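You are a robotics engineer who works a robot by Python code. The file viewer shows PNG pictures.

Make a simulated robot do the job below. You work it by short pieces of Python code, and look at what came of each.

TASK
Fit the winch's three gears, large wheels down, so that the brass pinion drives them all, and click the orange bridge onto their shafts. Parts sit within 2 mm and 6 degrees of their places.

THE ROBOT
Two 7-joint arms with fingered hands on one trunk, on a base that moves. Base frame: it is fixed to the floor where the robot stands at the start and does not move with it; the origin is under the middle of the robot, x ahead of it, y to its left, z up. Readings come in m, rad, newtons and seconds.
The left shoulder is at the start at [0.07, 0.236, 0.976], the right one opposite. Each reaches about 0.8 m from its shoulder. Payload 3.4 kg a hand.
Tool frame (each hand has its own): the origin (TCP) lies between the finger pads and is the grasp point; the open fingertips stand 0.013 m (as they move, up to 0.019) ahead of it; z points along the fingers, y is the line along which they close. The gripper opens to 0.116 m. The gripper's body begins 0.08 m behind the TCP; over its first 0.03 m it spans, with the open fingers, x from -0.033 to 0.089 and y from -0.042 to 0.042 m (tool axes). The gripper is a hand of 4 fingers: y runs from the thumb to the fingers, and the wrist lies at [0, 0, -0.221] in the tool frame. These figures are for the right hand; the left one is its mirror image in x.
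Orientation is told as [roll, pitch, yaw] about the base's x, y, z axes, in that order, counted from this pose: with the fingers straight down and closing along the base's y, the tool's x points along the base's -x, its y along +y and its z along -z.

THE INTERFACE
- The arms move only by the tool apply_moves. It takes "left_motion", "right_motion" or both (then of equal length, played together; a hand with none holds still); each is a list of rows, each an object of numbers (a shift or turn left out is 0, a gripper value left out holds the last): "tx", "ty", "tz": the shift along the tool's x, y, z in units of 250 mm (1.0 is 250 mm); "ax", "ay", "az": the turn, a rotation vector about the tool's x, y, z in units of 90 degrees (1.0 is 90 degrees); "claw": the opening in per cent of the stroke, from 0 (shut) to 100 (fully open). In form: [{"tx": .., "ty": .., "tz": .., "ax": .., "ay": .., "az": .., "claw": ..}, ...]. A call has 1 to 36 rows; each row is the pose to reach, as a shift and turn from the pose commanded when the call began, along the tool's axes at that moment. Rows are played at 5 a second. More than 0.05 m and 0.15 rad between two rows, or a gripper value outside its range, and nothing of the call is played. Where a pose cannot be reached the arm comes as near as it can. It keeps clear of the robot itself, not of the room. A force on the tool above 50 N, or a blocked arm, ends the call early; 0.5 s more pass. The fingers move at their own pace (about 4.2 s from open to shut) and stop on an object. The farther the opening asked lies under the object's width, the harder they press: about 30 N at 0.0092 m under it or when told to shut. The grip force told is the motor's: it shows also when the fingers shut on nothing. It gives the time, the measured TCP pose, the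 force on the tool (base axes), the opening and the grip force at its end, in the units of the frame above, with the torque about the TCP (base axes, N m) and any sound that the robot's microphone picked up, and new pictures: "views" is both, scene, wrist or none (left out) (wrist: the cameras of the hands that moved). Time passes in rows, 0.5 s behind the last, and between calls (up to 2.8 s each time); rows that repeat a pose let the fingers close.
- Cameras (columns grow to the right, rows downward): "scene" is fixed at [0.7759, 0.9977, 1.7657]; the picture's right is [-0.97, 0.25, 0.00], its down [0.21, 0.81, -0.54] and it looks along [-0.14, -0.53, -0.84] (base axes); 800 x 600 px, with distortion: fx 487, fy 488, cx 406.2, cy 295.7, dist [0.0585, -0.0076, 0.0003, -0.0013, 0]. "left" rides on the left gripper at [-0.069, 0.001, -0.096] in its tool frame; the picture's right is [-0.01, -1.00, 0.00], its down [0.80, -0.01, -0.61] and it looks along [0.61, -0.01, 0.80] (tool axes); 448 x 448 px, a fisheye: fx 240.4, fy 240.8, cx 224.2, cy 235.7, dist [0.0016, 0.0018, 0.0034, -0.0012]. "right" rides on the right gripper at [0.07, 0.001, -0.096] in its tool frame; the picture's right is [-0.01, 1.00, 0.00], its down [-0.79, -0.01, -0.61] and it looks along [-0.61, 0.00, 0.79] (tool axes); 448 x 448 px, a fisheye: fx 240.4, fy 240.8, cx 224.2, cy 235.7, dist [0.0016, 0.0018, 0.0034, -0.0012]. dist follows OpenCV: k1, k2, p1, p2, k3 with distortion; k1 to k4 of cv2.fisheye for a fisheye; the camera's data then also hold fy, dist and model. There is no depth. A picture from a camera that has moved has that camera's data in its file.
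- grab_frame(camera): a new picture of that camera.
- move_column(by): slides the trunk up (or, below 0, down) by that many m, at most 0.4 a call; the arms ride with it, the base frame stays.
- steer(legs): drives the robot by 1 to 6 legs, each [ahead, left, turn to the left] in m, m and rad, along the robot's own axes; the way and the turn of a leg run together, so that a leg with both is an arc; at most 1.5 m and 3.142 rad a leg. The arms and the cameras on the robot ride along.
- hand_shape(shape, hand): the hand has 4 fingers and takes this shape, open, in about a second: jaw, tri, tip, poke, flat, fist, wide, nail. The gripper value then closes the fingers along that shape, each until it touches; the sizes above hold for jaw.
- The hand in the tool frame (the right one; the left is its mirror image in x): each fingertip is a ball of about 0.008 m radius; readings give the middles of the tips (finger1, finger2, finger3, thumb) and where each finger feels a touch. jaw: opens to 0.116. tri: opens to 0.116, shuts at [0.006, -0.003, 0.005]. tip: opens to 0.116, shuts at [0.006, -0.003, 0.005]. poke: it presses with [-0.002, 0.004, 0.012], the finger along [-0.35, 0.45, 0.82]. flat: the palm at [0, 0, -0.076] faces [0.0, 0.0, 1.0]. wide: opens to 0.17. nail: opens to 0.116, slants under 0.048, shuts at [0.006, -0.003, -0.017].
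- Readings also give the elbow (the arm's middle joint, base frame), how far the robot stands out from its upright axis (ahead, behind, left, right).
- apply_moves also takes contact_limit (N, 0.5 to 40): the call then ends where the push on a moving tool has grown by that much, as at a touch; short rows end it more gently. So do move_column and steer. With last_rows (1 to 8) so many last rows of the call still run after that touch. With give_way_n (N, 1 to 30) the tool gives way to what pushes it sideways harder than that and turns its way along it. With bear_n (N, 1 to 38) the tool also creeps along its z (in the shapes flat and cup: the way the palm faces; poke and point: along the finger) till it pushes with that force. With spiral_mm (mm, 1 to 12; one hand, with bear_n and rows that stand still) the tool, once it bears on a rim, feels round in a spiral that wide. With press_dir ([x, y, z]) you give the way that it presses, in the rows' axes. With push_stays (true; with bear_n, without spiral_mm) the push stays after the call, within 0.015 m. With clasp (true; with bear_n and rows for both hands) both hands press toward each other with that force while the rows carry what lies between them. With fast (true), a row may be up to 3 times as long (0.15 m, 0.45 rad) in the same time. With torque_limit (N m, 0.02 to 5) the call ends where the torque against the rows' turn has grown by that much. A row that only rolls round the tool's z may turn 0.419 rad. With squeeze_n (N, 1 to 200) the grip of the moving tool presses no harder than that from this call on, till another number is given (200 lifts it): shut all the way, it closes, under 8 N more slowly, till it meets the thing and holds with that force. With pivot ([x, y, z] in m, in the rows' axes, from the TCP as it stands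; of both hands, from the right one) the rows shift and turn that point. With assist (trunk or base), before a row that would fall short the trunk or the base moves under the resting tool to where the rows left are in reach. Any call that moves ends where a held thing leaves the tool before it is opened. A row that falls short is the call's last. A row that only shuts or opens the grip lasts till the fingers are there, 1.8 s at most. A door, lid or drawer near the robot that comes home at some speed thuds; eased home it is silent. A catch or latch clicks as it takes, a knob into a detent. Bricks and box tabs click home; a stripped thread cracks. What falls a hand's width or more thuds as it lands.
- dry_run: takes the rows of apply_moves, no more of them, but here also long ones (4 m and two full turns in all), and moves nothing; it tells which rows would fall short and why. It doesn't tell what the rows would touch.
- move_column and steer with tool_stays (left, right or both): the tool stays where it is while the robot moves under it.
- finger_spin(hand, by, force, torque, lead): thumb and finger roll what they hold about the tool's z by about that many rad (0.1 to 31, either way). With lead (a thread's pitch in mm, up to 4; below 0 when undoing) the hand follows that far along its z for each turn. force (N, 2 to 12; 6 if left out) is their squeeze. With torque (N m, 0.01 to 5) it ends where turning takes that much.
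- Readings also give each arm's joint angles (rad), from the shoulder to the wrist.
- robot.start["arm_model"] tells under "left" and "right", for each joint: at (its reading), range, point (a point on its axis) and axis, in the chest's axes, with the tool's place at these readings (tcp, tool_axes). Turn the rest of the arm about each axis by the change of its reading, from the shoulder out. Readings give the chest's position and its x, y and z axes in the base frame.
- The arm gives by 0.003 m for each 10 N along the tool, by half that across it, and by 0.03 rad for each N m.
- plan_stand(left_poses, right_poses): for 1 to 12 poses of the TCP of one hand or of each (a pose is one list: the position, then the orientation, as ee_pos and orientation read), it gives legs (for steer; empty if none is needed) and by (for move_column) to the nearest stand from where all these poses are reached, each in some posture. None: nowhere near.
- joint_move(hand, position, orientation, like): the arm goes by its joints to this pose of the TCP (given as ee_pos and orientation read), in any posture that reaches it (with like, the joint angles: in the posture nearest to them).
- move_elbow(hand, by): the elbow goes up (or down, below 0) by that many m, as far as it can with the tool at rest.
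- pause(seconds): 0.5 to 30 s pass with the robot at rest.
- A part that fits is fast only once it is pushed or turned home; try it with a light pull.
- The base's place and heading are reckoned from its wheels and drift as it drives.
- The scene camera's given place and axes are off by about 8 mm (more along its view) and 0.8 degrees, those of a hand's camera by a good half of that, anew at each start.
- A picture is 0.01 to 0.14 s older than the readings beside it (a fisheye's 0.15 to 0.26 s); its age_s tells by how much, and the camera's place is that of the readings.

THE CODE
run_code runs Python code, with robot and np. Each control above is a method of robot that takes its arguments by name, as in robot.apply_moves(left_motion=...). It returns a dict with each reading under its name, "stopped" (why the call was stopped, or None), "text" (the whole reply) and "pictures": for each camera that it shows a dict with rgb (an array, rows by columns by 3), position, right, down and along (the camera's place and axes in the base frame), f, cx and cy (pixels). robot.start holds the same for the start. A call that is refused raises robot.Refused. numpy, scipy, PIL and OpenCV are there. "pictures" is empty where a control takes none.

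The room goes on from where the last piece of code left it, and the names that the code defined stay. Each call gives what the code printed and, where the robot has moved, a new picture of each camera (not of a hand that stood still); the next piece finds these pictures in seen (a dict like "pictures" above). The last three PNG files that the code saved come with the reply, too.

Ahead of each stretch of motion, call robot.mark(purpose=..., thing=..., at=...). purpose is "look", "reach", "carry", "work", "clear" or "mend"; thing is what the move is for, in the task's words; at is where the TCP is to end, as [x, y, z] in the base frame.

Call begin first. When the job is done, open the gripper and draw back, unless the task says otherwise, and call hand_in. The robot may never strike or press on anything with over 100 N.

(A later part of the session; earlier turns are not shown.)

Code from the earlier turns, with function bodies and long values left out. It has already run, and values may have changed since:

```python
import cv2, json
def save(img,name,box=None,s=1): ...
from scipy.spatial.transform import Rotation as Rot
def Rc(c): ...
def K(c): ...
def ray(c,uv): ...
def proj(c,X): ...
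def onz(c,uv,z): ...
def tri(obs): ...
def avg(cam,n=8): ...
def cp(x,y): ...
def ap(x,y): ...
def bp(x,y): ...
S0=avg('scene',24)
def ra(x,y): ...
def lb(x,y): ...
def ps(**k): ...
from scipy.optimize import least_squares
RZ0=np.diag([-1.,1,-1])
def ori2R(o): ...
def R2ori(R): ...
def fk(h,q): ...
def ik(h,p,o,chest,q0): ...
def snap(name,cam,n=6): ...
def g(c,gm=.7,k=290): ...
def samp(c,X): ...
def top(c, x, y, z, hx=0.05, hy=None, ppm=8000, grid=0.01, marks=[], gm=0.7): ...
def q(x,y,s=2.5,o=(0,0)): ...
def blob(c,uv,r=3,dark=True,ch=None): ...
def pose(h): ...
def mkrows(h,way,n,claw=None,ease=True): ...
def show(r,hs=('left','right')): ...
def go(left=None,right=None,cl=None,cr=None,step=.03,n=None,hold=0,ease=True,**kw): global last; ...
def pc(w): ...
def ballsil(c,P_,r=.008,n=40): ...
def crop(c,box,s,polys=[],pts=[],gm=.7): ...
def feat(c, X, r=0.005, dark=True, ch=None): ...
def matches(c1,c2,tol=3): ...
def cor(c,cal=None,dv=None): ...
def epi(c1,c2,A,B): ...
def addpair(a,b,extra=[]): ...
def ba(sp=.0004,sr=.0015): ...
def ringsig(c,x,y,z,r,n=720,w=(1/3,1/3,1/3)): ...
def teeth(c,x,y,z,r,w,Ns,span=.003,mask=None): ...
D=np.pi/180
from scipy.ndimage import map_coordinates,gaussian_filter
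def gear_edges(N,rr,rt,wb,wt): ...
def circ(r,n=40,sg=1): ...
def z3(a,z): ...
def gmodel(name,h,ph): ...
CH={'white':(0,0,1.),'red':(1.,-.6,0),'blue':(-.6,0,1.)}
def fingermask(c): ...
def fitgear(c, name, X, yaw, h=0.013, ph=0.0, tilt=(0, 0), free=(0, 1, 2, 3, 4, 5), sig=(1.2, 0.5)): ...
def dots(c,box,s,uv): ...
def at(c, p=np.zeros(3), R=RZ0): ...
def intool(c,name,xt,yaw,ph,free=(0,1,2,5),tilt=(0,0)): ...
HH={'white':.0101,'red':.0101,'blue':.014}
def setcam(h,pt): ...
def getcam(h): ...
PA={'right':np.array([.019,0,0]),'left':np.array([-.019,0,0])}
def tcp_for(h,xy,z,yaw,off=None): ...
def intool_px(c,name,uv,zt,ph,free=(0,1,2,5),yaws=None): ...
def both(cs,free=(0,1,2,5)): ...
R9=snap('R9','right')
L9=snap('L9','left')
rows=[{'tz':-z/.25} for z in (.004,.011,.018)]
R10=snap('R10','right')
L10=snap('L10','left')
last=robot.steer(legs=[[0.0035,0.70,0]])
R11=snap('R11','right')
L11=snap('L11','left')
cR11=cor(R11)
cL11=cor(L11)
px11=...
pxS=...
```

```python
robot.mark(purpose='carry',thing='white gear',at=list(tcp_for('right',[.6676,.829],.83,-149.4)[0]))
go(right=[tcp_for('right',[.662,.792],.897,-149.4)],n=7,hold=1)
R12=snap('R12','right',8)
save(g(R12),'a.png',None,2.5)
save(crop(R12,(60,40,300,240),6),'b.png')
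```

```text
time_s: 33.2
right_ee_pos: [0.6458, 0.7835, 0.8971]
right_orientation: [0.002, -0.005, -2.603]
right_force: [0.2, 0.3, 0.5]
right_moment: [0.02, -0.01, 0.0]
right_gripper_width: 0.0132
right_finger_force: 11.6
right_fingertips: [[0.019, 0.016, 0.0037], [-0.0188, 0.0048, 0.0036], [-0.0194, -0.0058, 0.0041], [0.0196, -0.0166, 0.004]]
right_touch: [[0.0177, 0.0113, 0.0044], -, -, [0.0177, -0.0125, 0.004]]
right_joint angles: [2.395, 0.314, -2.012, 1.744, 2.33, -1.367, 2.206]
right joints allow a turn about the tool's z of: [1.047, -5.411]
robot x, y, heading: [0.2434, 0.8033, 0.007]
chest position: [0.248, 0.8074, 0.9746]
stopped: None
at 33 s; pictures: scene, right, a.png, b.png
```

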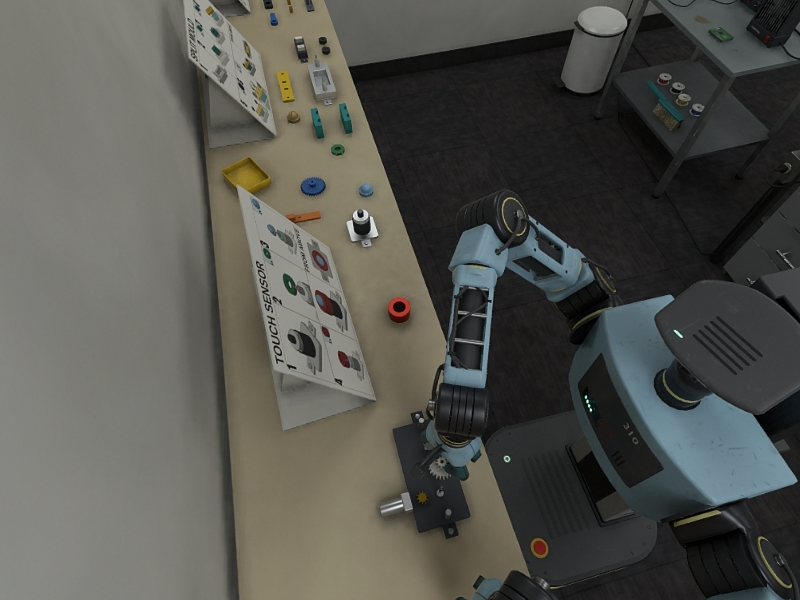

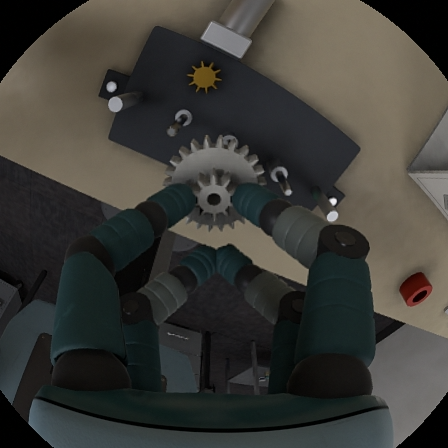

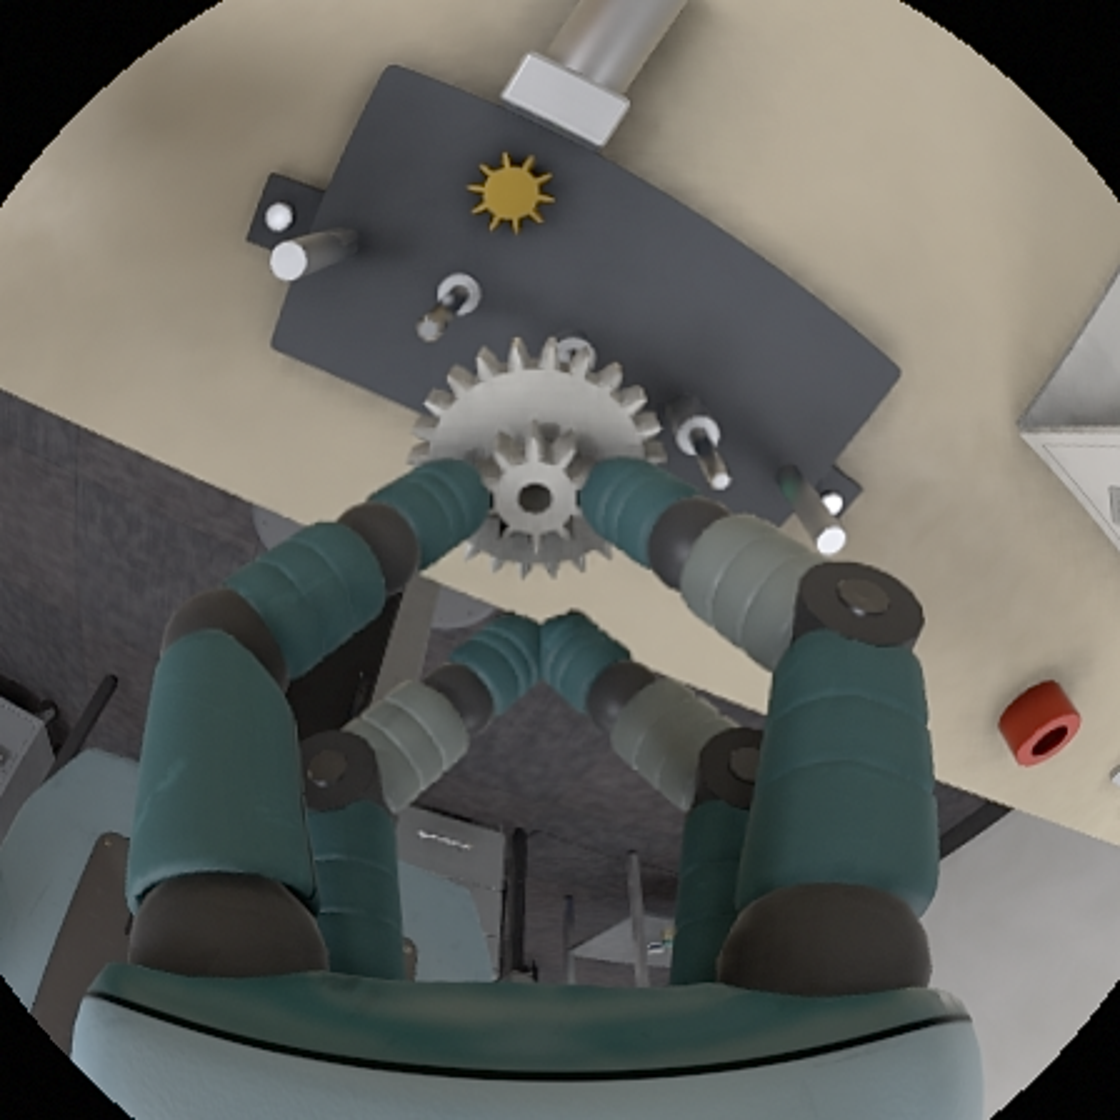

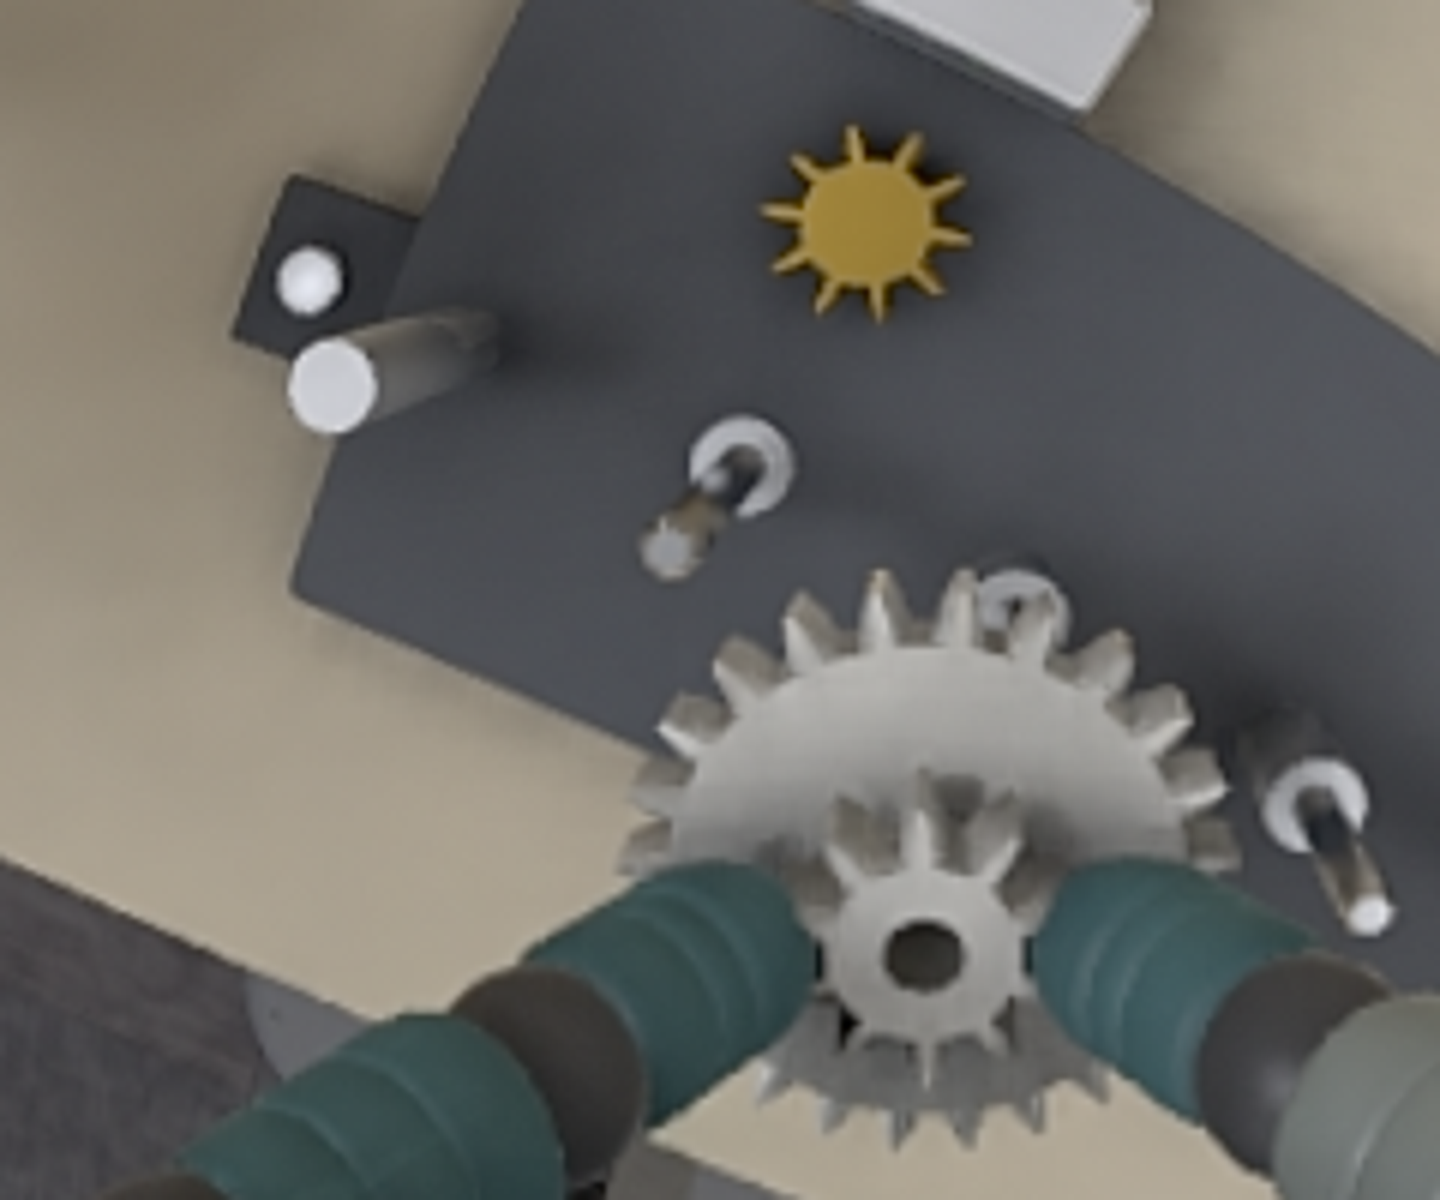

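```python
WP=dict(yR=-38.3,yB=-80.6,xP=34.3,yP=0.,p1=-126.,p2=40.,Hs=49.,Hp=41.,h0=1.,h1=10.,h2=20.,hp=9.,x0=-41.,x1=56.,y0=-136.,y1=52.,rp=5.,rc=7.,rt=1.8,ph=0.)
LUM=np.array([1/3,1/3,1/3]);YEL=np.array([1,.3,-1.])
def wmodel(w):
    G=[]
    def add(n,e,nn,off,ch): G.append((n,z3(e,0)+np.array(off)/1000,z3(nn,0),ch))
    for n,y,h in (('w',0,w['h0']),('r',w['yR'],w['h1']),('b',w['yB'],w['h2'])):
        add(n+'s',*circ(w['rt']/1000,12),[0,y,w['Hs']],LUM);add(n+'c',*circ(w['rc']/1000,28),[0,y,h],LUM)
    for n in ('p1','p2'): add(n,*circ(w['rp']/1000,28),[0,w[n],w['Hp']],LUM)
    b,bn=gear_edges(10,.0076,.012,.0022,.0008);Rz=Rot.from_euler('z',w['ph']*D).as_matrix()[:2,:2];add('pin',b@Rz.T,bn@Rz.T,[w['xP'],w['yP'],w['hp']],YEL)
    u=np.linspace(.04,.96,30);v=np.r_[np.linspace(.05,.25,5),np.linspace(.62,.95,8)]
    for n,s in (('x0',-1),('x1',1)):
        yy=w['y0']+u*(w['y1']-w['y0'])
        if s>0: yy=yy[(u<.6)|(u>.86)]
        add(n,np.c_[np.full(len(yy),w[n]),yy]/1000,np.tile([s,0.],(len(yy),1)),[0,0,0],-LUM)
    for n,s in (('y0',-1),('y1',1)): add(n,np.c_[w['x0']+v*(w['x1']-w['x0']),np.full(len(v),w[n])]/1000,np.tile([0.,s],(len(v),1)),[0,0,0],-LUM)
    return G
def findedges(c,E,Nn,ch,rng,thr=4,both_=False):
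    uv=proj(c,E);T=np.cross([0,0,1.],Nn);t=proj(c,E+T*1e-4)-uv;n=np.c_[t[:,1],-t[:,0]];n/=np.linalg.norm(n,axis=1,keepdims=True)
    n*=np.sign((n*(proj(c,E+Nn*1e-4)-uv)).sum(1))[:,None]
    s=np.arange(-rng-.6,rng+.61,.1);Q=(uv[:,None]+n[:,None]*s[None,:,None]).astype(np.float32)
    I=cv2.remap((c['rgb']@np.array(ch)).astype(np.float32),Q[...,0],Q[...,1],cv2.INTER_CUBIC)
    d=gaussian_filter(I[:,:-12]-I[:,12:],(0,1.5));s=s[6:-6]
    if both_ is not False: d=np.where(np.array(both_)[:,None],np.abs(d),d)
    k=d.argmax(1);ok=(d.max(1)>thr)&(k>0)&(k<len(s)-1)
    if c['model']=='fisheye': ok&=(np.hypot(uv[:,0]-224,uv[:,1]-236)<262)&(uv.min(1)>3)&(uv.max(1)<444)
    return uv+n*s[k][:,None],n,ok
def occl(E,cp_,cyls):
    o=np.zeros(len(E),bool)
    for x,y,r,z0,z1 in cyls:
        for z in np.linspace(z0,z1,max(2,int((z1-z0)/.002))):
            u=(z-E[:,2])/(cp_[2]-E[:,2]);Q=E+(cp_-E)*u[:,None];o|=(z>E[:,2]+.0005)&(np.hypot(Q[:,0]-x,Q[:,1]-y)<r)
    return o
def handmask(c,disk=None):
    m=fingermask(c).copy();m=cv2.morphologyEx(m,cv2.MORPH_CLOSE,np.ones((1,1),np.uint8));cc=at(c)
    for t in c['tips']:
        a=proj(cc,RZ0@t);b=proj(cc,RZ0@np.array([t[0],np.sign(t[1])*(.035+.45*abs(t[1])),-.04]))
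        cv2.line(m,tuple(int(v) for v in a),tuple(int(v) for v in b),1,44);cv2.circle(m,tuple(int(v) for v in b),32,1,-1)
    if disk is not None:
        e=circ(disk[1],40)[0];X=RZ0@np.array(disk[0])
        cv2.fillConvexPoly(m,cv2.convexHull(proj(cc,np.r_[z3(e,0)+X,z3(e,-.0065)+X]).astype(np.int32)),1)
    return m
def moved(c,v):
    d=dict(c);d['position']=c['position']+v[3:]/1000;d['right'],d['down'],d['along']=(Rot.from_rotvec(v[:3]*D).as_matrix()@Rc(c)).T;return d
WO=[np.array([.6676,.829,.808]),.9]   # winch origin, yaw (deg) in base
def toW(c):
    Rz=Rot.from_euler('z',-WO[1]*D).as_matrix();d=dict(c);d['position']=Rz@(c['position']-WO[0]);d['right'],d['down'],d['along']=(Rz@Rc(c)).T;return d
def fitwinch(cs,masks,free=[],skip=[],rngs=(6,3,1.5,1.2),prior=None,cyl=[]):
    w=dict(WP);cs=list(cs);c0=list(cs)
    for rng in rngs:
        G=wmodel(w);obs=[]
        cy=[(0,y/1000,.0035,0,w['Hs']/1000) for y in (0,w['yR'],w['yB'])]+[(0,w[n]/1000,.006,0,w['Hp']/1000) for n in ('p1','p2')]+cyl
        for c,m in zip(cs,masks):
            o=[]
            for n,E,Nn,ch in G:
                p,nn,ok=findedges(c,E,Nn,ch,rng if n!='pin' else min(rng,2),8)
                ok&=~occl(E,c['position'],cy)&(map_coordinates(m,proj(c,E)[:,::-1].T,order=0)==0)&(n not in skip)&(n!='pin' or rng<4);o.append((p,nn,ok))
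            obs.append([np.concatenate(a) for a in zip(*o)])
        def f(x):
            ww=dict(w);ww.update(zip(free,x[6*len(cs):]));E=np.concatenate([a[1] for a in wmodel(ww)])
            cc=[moved(c,x[6*i:6*i+6]) for i,c in enumerate(cs)]
            r=np.concatenate([((proj(c,E[ok])-p[ok])*nn[ok]).sum(1) for c,(p,nn,ok) in zip(cc,obs)])/(rng*.15)
            r=np.sign(r)*np.sqrt(2*np.log1p(r*r/2))
            return r if prior is None else np.r_[r,prior(ww,cc)]
        s=least_squares(f,np.r_[np.zeros(6*len(cs)),[w[k] for k in free]])
        w.update(zip(free,s.x[6*len(cs):]));cs=[moved(c,s.x[6*i:6*i+6]) for i,c in enumerate(cs)]
    E=np.concatenate([a[1] for a in wmodel(w)])
    print('edges',[int(o[2].sum()) for o in obs],'med px',[np.median(np.abs(((proj(c,E[ok])-p[ok])*nn[ok]).sum(1))).round(3) for c,(p,nn,ok) in zip(cs,obs)])
    return cs,w,[proj(c,E[o[2]]) for c,o in zip(cs,obs)]
dk=([.0185,-.0017,.015],.028)
cw=[toW(cor(c)) for c in (R11,R12)];ms=[handmask(c,dk) for c in (R11,R12)]
base=np.linalg.norm(cw[0]['position']-cw[1]['position']);print(base,np.linalg.norm(R11['tcp']-R12['tcp']))
cw,_,_=fitwinch(cw,ms,rngs=(8,4))
cw,w,uv=fitwinch(cw,ms,list(WP),prior=lambda w,cc:[(np.linalg.norm(cc[0]['position']-cc[1]['position'])-base)*1e4],rngs=(4,3,1.5,1.2))
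print({k:round(float(v),2) for k,v in w.items()})
save(dots(R11,(0,0,280,170),5,uv[0]),'a.png');save(dots(R12,(90,15,370,230),5,uv[1]),'b.png')
for c,c1 in zip((R11,R12),cw):
    c=cor(c);R=Rc(c)@Rc(c1).T;print(c['position']-R@c1['position'],Rot.from_matrix(R).as_rotvec()/D)
```

```text
0.11703043675999449 0.11691586718662272
edges [184, 173] med px [np.float64(0.362), np.float64(0.353)]
edges [220, 172] med px [np.float64(0.093), np.float64(0.104)]
{'yR': -38.71, 'yB': -81.52, 'xP': 869342.17, 'yP': -255448.81, 'p1': -127.74, 'p2': 40.1, 'Hs': 50.05, 'Hp': 43.04, 'h0': 2.53, 'h1': 11.62, 'h2': 20.87, 'hp': 484299.74, 'x0': -42.51, 'x1': 56.77, 'y0': -140.0, 'y1': 52.38, 'rp': 4.84, 'rc': 6.36, 'rt': 2.13, 'ph': -8401.17}
[0.6666 0.8308 0.8039] [0.2337 0.1367 1.187 ]
[0.6662 0.8302 0.8038] [0.0908 0.0912 1.2961]
at 33 s; pictures: a.png, b.png
```

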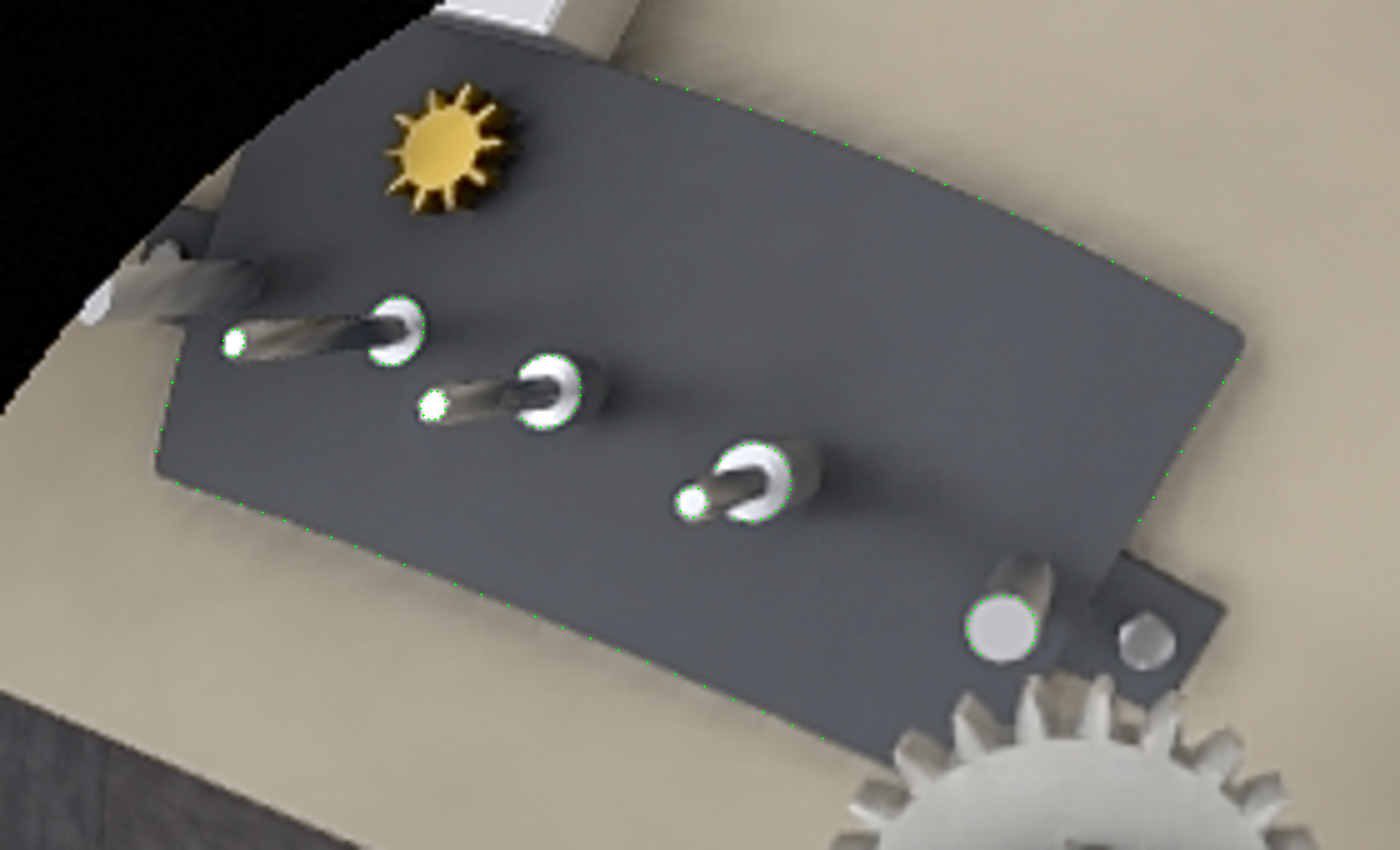

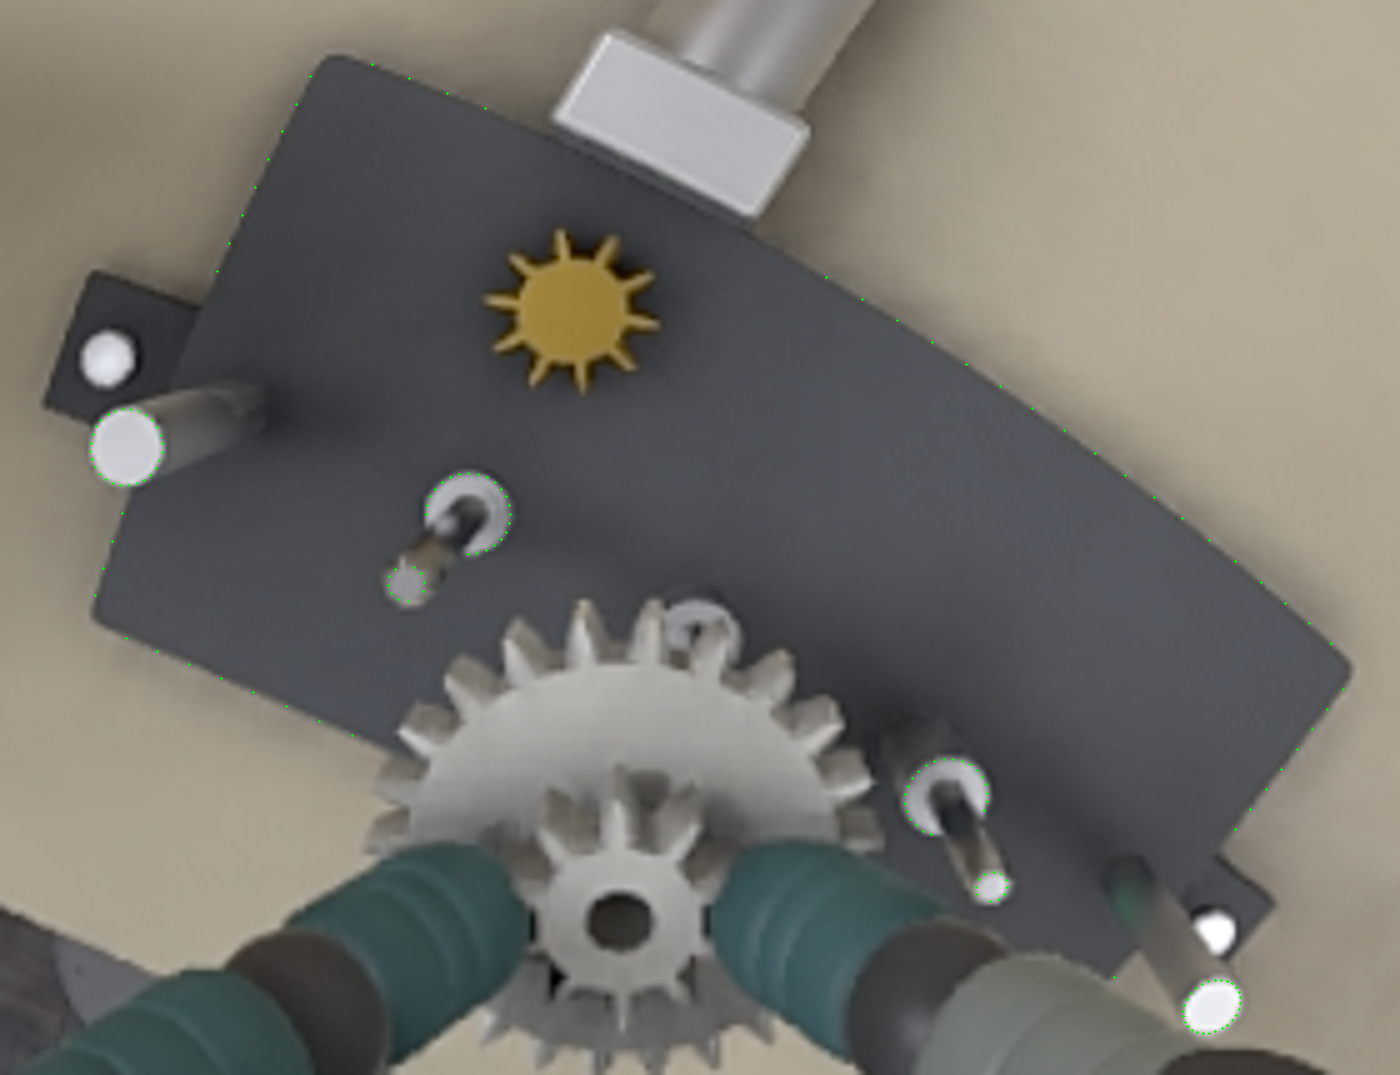

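```python
k_=80.5/81.52
for k in WP:
    if k not in('xP','yP','hp','ph'): WP[k]=float(w[k]*k_)
WP['hp']=10.;WO[0]=np.array([.667,.830,.807]);WO[1]=1.2
cw=[toW(cor(c)) for c in (R11,R12)]
cw,_,_=fitwinch(cw,ms,rngs=(8,4,4))
cw,w,uv=fitwinch(cw,ms,[k for k in WP if k!='yB'],prior=lambda w,cc:[(w[k]-WP[k])/3 for k in WP],rngs=(3,2,1.5,1.2))
WP={k:float(v) for k,v in w.items()};print({k:round(v,2) for k,v in WP.items()})
CH['red']=(1.,-1.,0)
PH={'white':-10.4,'red':9.2,'blue':0.}
def gpose(p): return p[:3]/1000,Rot.from_rotvec([p[3]*D,p[4]*D,0]).as_matrix()@Rot.from_euler('z',p[5]*D).as_matrix()
def fitgear2(c,name,p,mask=None,rngs=(2,1.5,1.2,1.),free=range(6),cyl=[]):
    p=np.array(p[:6],float);free=list(free);E0,N0,k=gmodel(name,HH[name],PH[name]*D);fm=fingermask(c) if mask is None else mask
    for rng in rngs:
        t,R=gpose(p);E=E0@R.T+t;Nn=N0@R.T;cl=R.T@(c['position']-t)
        away=((cl-E0)[:,:2]*N0[:,:2]).sum(1)<0
        P_,nn,ok=findedges(c,E,Nn,CH[name],rng,3,(away&(k==0)) if name=='white' else False)
        ok&=(map_coordinates(fm,proj(c,E)[:,::-1].T,order=0)==0)&~((k==0)&occl(E0,cl,[(0,0,.0125,0,HH[name])]))&~occl(E,c['position'],cyl)
        def f(v):
            pp=p.copy();pp[free]=v[:-3];t,R=gpose(pp);e=E0+N0*v[-3:][k.astype(int)][:,None]/1000
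            r=((proj(c,e[ok]@R.T+t)-P_[ok])*nn[ok]).sum(1)/(.2*rng);return np.r_[np.sign(r)*np.sqrt(2*np.log1p(r*r/2)),v[-3:]/.15]
        s=least_squares(f,np.r_[p[free],0,0,0]);p[free]=s.x[:-3]
    t,R=gpose(p);uv=proj(c,E0[ok]@R.T+t)
    print(name,p.round(2),'n',ok.sum(),'bias',s.x[-3:].round(2),'med',np.median(np.abs(((uv-P_[ok])*nn[ok]).sum(1))).round(2))
    return p,uv
for c in (R9,R10,R11,R12): pw,uv1=fitgear2(at(c),'white',[-19.4,-1.75,-14.1,0,0,80.4] if c is R9 else [-18.3,-1.7,-15,0,1,81.3])
for c in (L9,L10,L11): pr,uv2=fitgear2(at(c),'red',[19,0,-14.4,0,0,135.3])
save(np.hstack([dots(R12,(150,115,295,245),5,uv1),dots(L11,(150,115,295,245),5,uv2)]),'a.png')
def rel(c,c1,p,depth=.006):
    # held part (fit in at(c) frame) in the winch frame; also the winch->base rotation
    cc=at(c);R=Rc(c1)@Rc(cc).T;t,Rg_=gpose(p);t=c1['position']+R@(t-cc['position']);Rg_=R@Rg_
    bot=t-Rg_[:,2]*depth;e=Rot.from_matrix(Rg_).as_euler('zyx')/D
    Rwb=c['R']@RZ0@R.T;tcpW=c1['position']+R@(-cc['position'])
    print('bottom mm',(bot*1000).round(2),'axis lean deg',(Rg_[:2,2]/D).round(2),'yaw',e[0].round(2),'| winch origin',(c['tcp']-Rwb@tcpW).round(4),(Rot.from_matrix(Rwb).as_rotvec()/D).round(2))
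    return bot,Rg_,e[0],Rwb
bot,Rg_,yw,Rwb=rel(R12,cw[1],pw)
print('white tooth phase',yw%15,'wanted',((10*(180-WP['ph'])-180)/24)%15)
```

```text
edges [182, 174] med px [np.float64(0.098), np.float64(0.1)]
edges [271, 262] med px [np.float64(0.103), np.float64(0.103)]
{'yR': -38.24, 'yB': -80.5, 'xP': 34.27, 'yP': -0.01, 'p1': -126.17, 'p2': 39.62, 'Hs': 49.45, 'Hp': 42.47, 'h0': 2.52, 'h1': 11.5, 'h2': 20.56, 'hp': 10.25, 'x0': -41.99, 'x1': 56.06, 'y0': -138.24, 'y1': 51.73, 'rp': 4.78, 'rc': 6.28, 'rt': 2.1, 'ph': -0.2}
white [-19.04  -1.79 -14.44   0.07  -0.3   80.35] n 233 bias [-0.09 -0.16 -0.16] med 0.3
white [-17.96  -1.64 -14.16  -0.56  -0.46  81.84] n 198 bias [-0.09 -0.16 -0.15] med 0.3
white [-17.93  -1.8  -14.38  -1.     0.2   81.82] n 210 bias [-0.02 -0.12 -0.17] med 0.28
white [-17.89  -1.75 -14.41  -0.72   0.    81.89] n 221 bias [-0.01 -0.14 -0.14] med 0.21
red [ 18.86  -0.32 -14.14   0.44   0.3  135.31] n 233 bias [ 0.1  -0.09  0.08] med 0.27
red [ 18.72  -0.17 -14.01  -0.91  -0.48 134.73] n 225 bias [ 0.09 -0.03  0.06] med 0.22
red [ 18.8   -0.29 -14.07  -0.64  -0.96 134.82] n 221 bias [0.09 0.01 0.09] med 0.24
bottom mm [ -9.09 -33.08  70.78] axis lean deg [ 0.5 -0.3] yaw -68.5 | winch origin [0.6685 0.8275 0.8059] [0.08 0.04 1.25]
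white tooth phase 6.498992972417625 wanted 7.58469825255257
at 33 s; pictures: a.png
```

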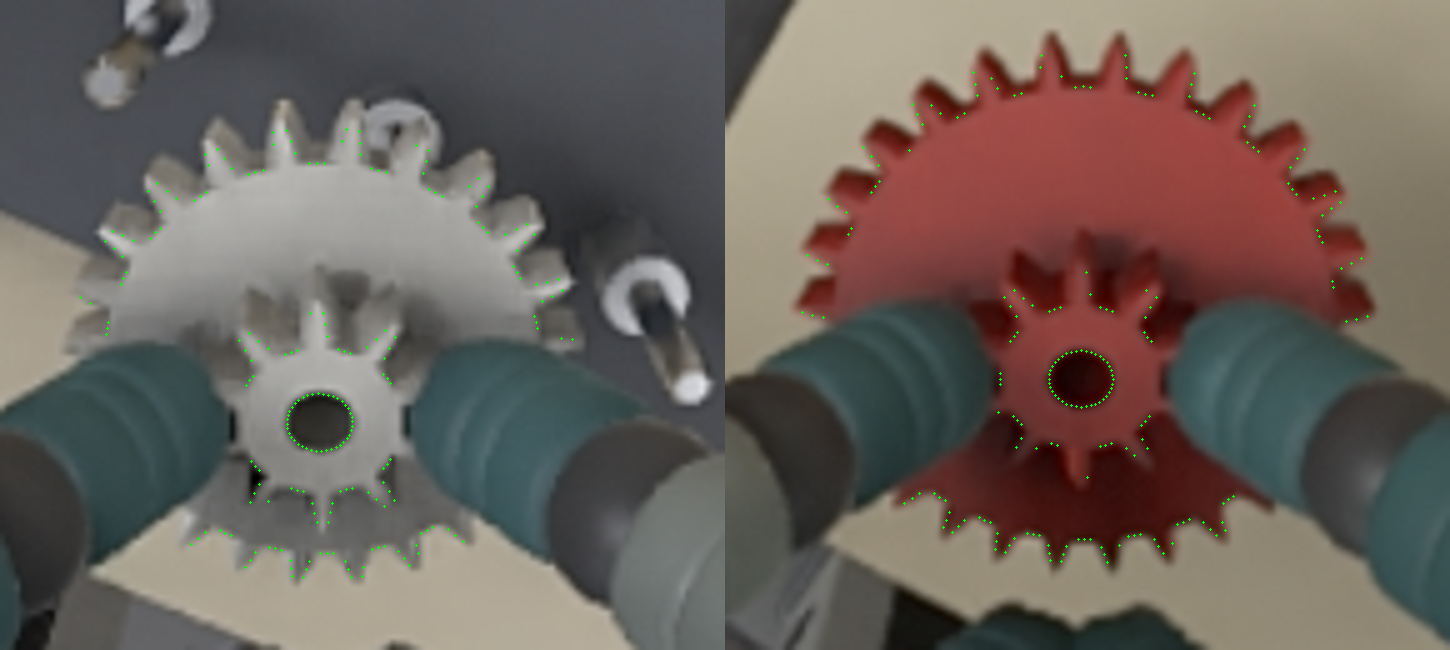

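```python
RW=Rot.from_euler('z',1.2*D).as_matrix()
def wtarget(h,d_mm,rot_deg=(0,0,0),piv=None):
    p,R=pose(h);piv=PA[h]+[0,0,.02] if piv is None else np.array(piv)
    Q=Rot.from_rotvec(RW@np.array(rot_deg,float)*D).as_matrix();c=p+R@piv
    return (c+RW@np.array(d_mm,float)/1000-Q@R@piv,Q@R)
GP={'white':pw,'red':pr};RAD={'white':.028,'red':.032,'blue':.036};cnt=[20]
def look(h,name,skip=[],cyl=[],n=6):
    cnt[0]+=1;c=snap(h[0].upper()+str(cnt[0]),h,n)
    p,uv=fitgear2(at(c),name,GP[name]);GP[name]=p
    m=handmask(c,(RZ0@p[:3]/1000,RAD[name]))
    cw,_,uw=fitwinch([toW(cor(c))],[m],skip=skip,rngs=(7,4,2,1.2),cyl=cyl)
    save(dots(c,(70,20,390,300),4,np.r_[uv,uw[0]]),'a.png')
    return rel(c,cw[0],p)+(cw[0],)
go(right=[wtarget('right',[8,29,-12],(0,0,1)),wtarget('right',[9.09,33.08,53-70.78],(0,0,1.09))],n=5,hold=1)
bot,Rg_,yw,Rwb,c1=look('right','white');print(yw%15)
```

```text
time_s: 34.7
right_ee_pos: [0.6538, 0.8163, 0.8805]
right_orientation: [0.003, -0.001, -2.583]
right_force: [-0.1, 0.3, -0.6]
right_moment: [0.01, -0.03, 0.0]
right_gripper_width: 0.0132
right_finger_force: 12.3
right_fingertips: [[0.019, 0.016, 0.0037], [-0.0188, 0.0048, 0.0036], [-0.0194, -0.0058, 0.0041], [0.0196, -0.0166, 0.004]]
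right_touch: [[0.0176, 0.0117, 0.0057], -, -, [0.0189, -0.0121, 0.0046]]
right_joint angles: [2.33, 0.202, -2.0, 1.656, 2.309, -1.335, 2.218]
right joints allow a turn about the tool's z of: [1.047, -5.411]
robot x, y, heading: [0.2434, 0.8033, 0.007]
chest position: [0.248, 0.8076, 0.9746]
stopped: None
white [-17.82  -1.75 -14.48  -0.72  -0.23  81.86] n 221 bias [ 0.   -0.16 -0.14] med 0.29
edges [175] med px [np.float64(0.102)]
bottom mm [ 0.09 -0.39 52.62] axis lean deg [ 0.5  -0.28] yaw -67.58 | winch origin [0.6678 0.8276 0.8074] [0.05 0.02 1.44]
7.421445038373619
at 35 s; pictures: scene, right, a.png
```

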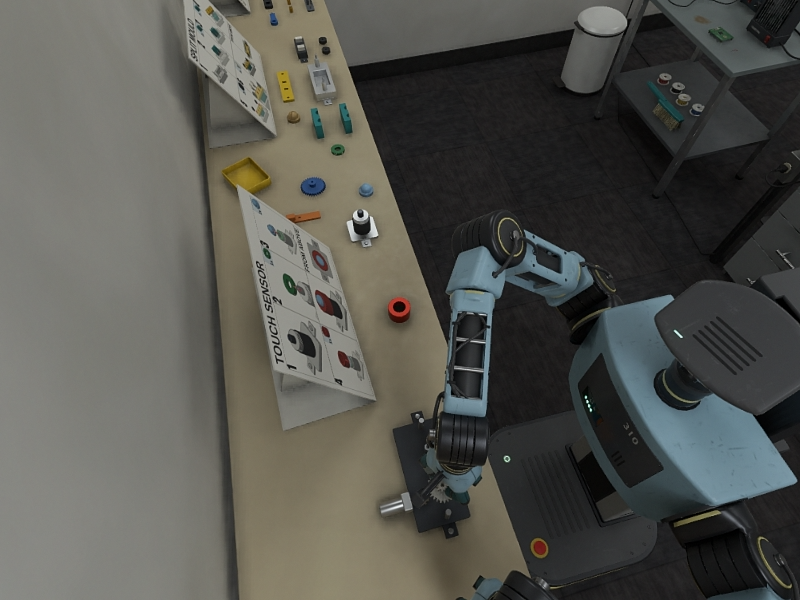

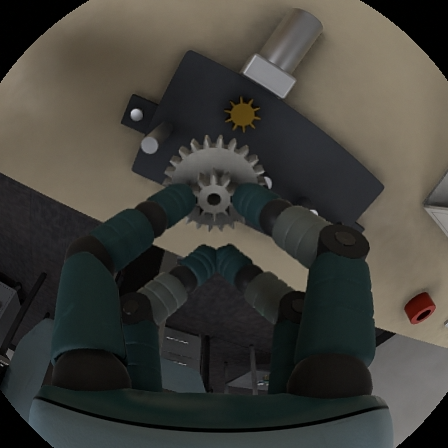

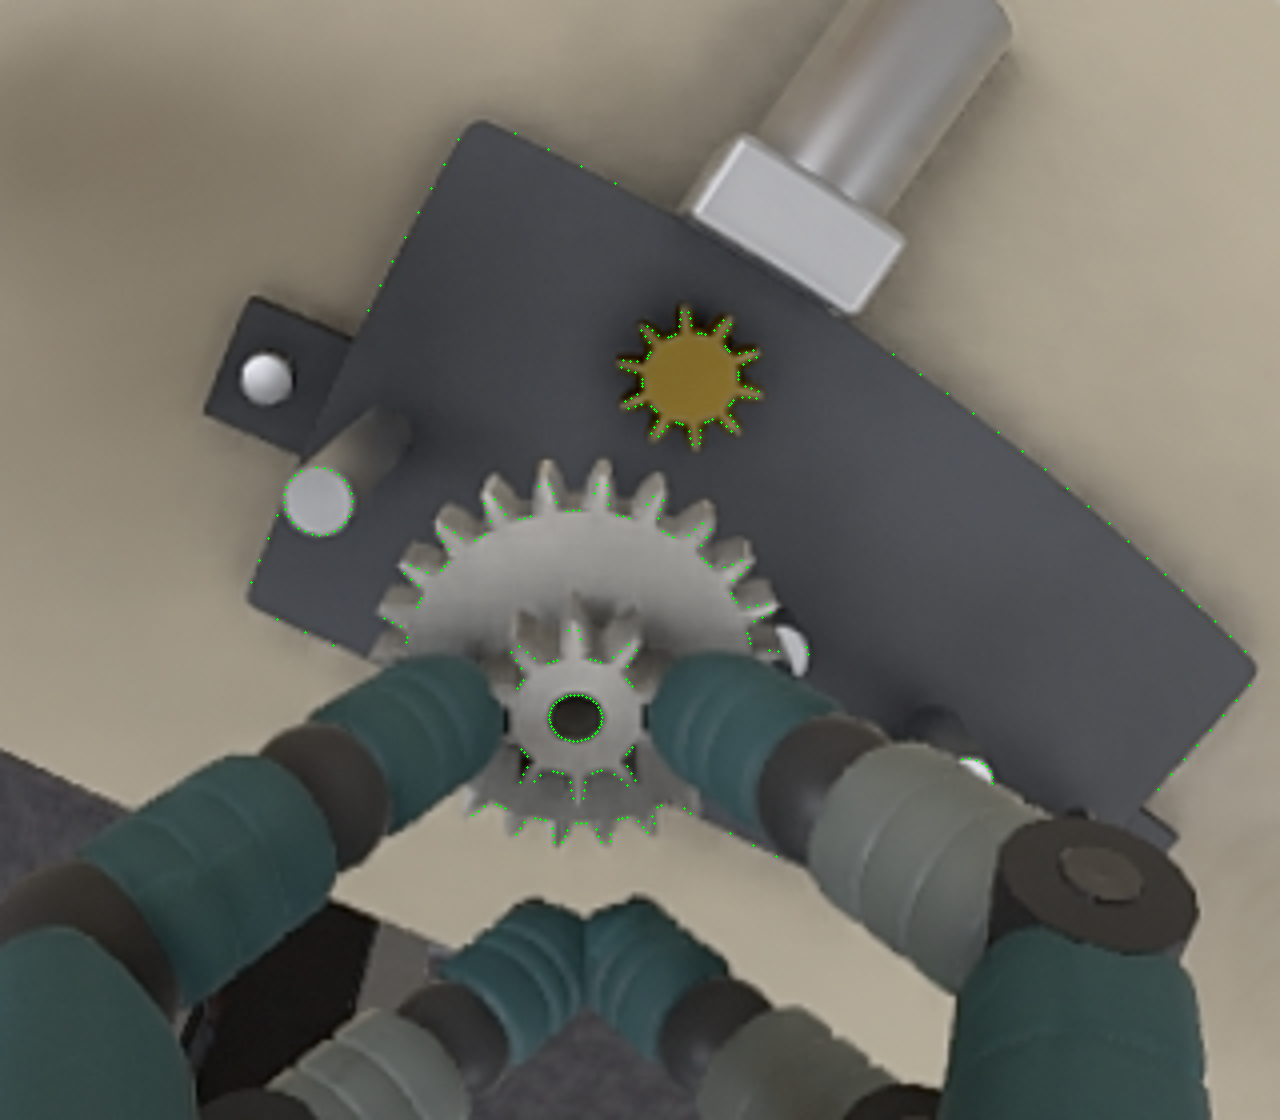

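```python
go(right=[wtarget('right',[-.09,.39,-2]),wtarget('right',[-.09,.39,-39.5])],n=10,ease=False,contact_limit=3.5)
bot,Rg_,yw,Rwb,c1=look('right','white');print(yw%15)
```

```text
time_s: 37.2
right_ee_pos: [0.654, 0.8181, 0.8419]
right_orientation: [0.003, 0.0, -2.585]
right_force: [0.9, -1.9, 0.2]
right_moment: [0.0, 0.0, -0.01]
right_gripper_width: 0.0131
right_finger_force: 11.7
right_fingertips: [[0.019, 0.016, 0.0037], [-0.0188, 0.0048, 0.0036], [-0.0194, -0.0058, 0.0041], [0.0196, -0.0166, 0.004]]
right_touch: [[0.0188, 0.0105, 0.004], -, -, [0.0183, -0.012, 0.0053]]
right_joint angles: [2.288, 0.183, -2.051, 1.703, 2.265, -1.239, 2.244]
right joints allow a turn about the tool's z of: [1.047, -5.411]
robot x, y, heading: [0.2434, 0.8032, 0.007]
chest position: [0.248, 0.8071, 0.975]
stopped: None
white [-17.74  -1.47 -14.11  -0.33  -0.36  81.8 ] n 184 bias [-0.02 -0.1  -0.29] med 0.26
edges [179] med px [np.float64(0.108)]
bottom mm [-0.23  0.31 16.  ] axis lean deg [0.35 0.04] yaw -67.64 | winch origin [0.6685 0.8284 0.8058] [-0.01  0.04  1.33]
7.360917499468329
at 37 s; pictures: scene, right, a.png
```

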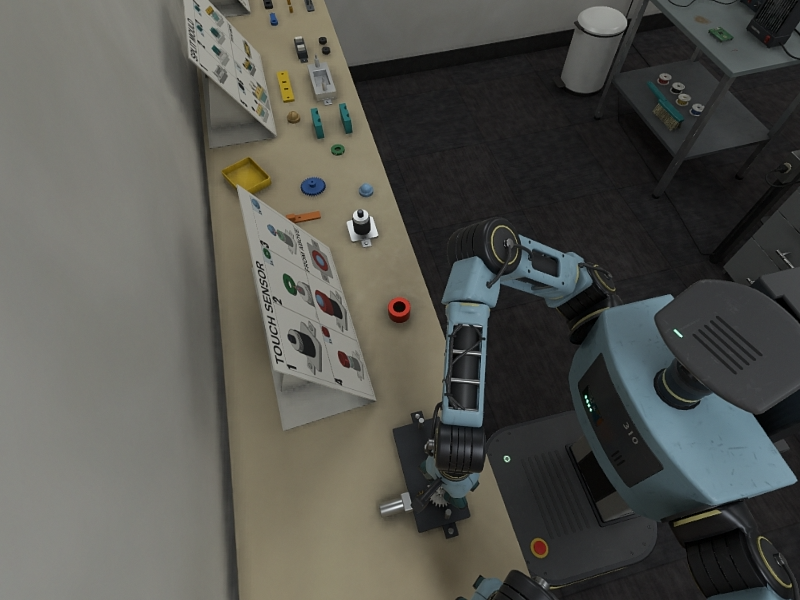

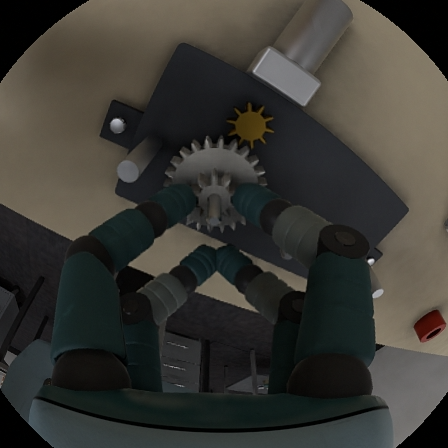

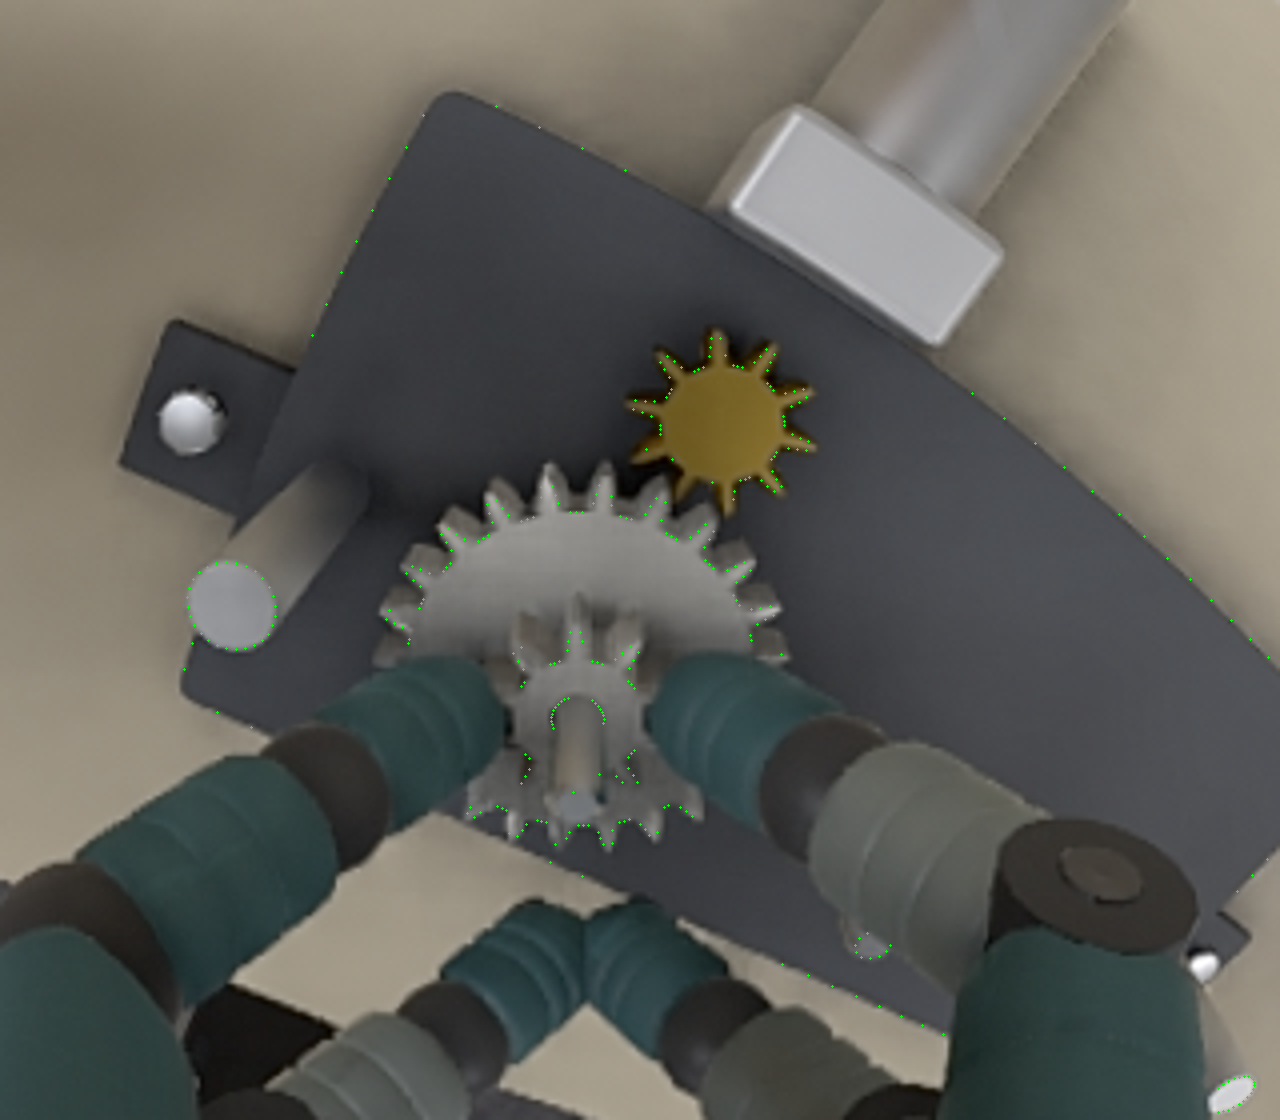

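```python
go(right=[wtarget('right',[.2,-.5,-14])],n=5,ease=False,contact_limit=4)
bot,Rg_,yw,Rwb,c1=look('right','white');print(yw%15)
```

```text
time_s: 38.8
right_ee_pos: [0.6537, 0.8169, 0.8323]
right_orientation: [0.001, 0.0, -2.583]
right_force: [-0.2, 0.0, 0.4]
right_moment: [0.01, 0.04, 0.01]
right_gripper_width: 0.0113
right_finger_force: 12.1
right_fingertips: [[0.019, 0.0149, 0.0032], [-0.0188, 0.0048, 0.0036], [-0.0194, -0.0058, 0.0041], [0.0193, -0.0167, 0.0053]]
right_touch: [[0.0183, 0.0108, 0.0049], -, -, [0.0175, -0.0121, 0.0049]]
right_joint angles: [2.272, 0.187, -2.059, 1.714, 2.248, -1.222, 2.251]
right joints allow a turn about the tool's z of: [1.047, -5.411]
robot x, y, heading: [0.2434, 0.8033, 0.007]
chest position: [0.2479, 0.8076, 0.9749]
stopped in row 5 (right hand): the force on the tool changed by as much as was asked; the commanded pose now lies on the row's line, as far along as the tool got
stopped: stopped in row 5 (right hand): the force on the tool changed by as much as was asked; the commanded pose now lies on the row's line, as far along as the tool got
white [-18.06  -1.59 -13.84   1.81   0.07  82.03] n 176 bias [-0.06 -0.07 -0.32] med 0.25
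edges [177] med px [np.float64(0.13)]
bottom mm [ 0.46 -0.04  4.88] axis lean deg [-1.17  1.63] yaw -67.35 | winch origin [0.6678 0.8277 0.8076] [0.05 0.16 1.37]
7.6455335203900745
at 39 s; pictures: scene, right, a.png
```

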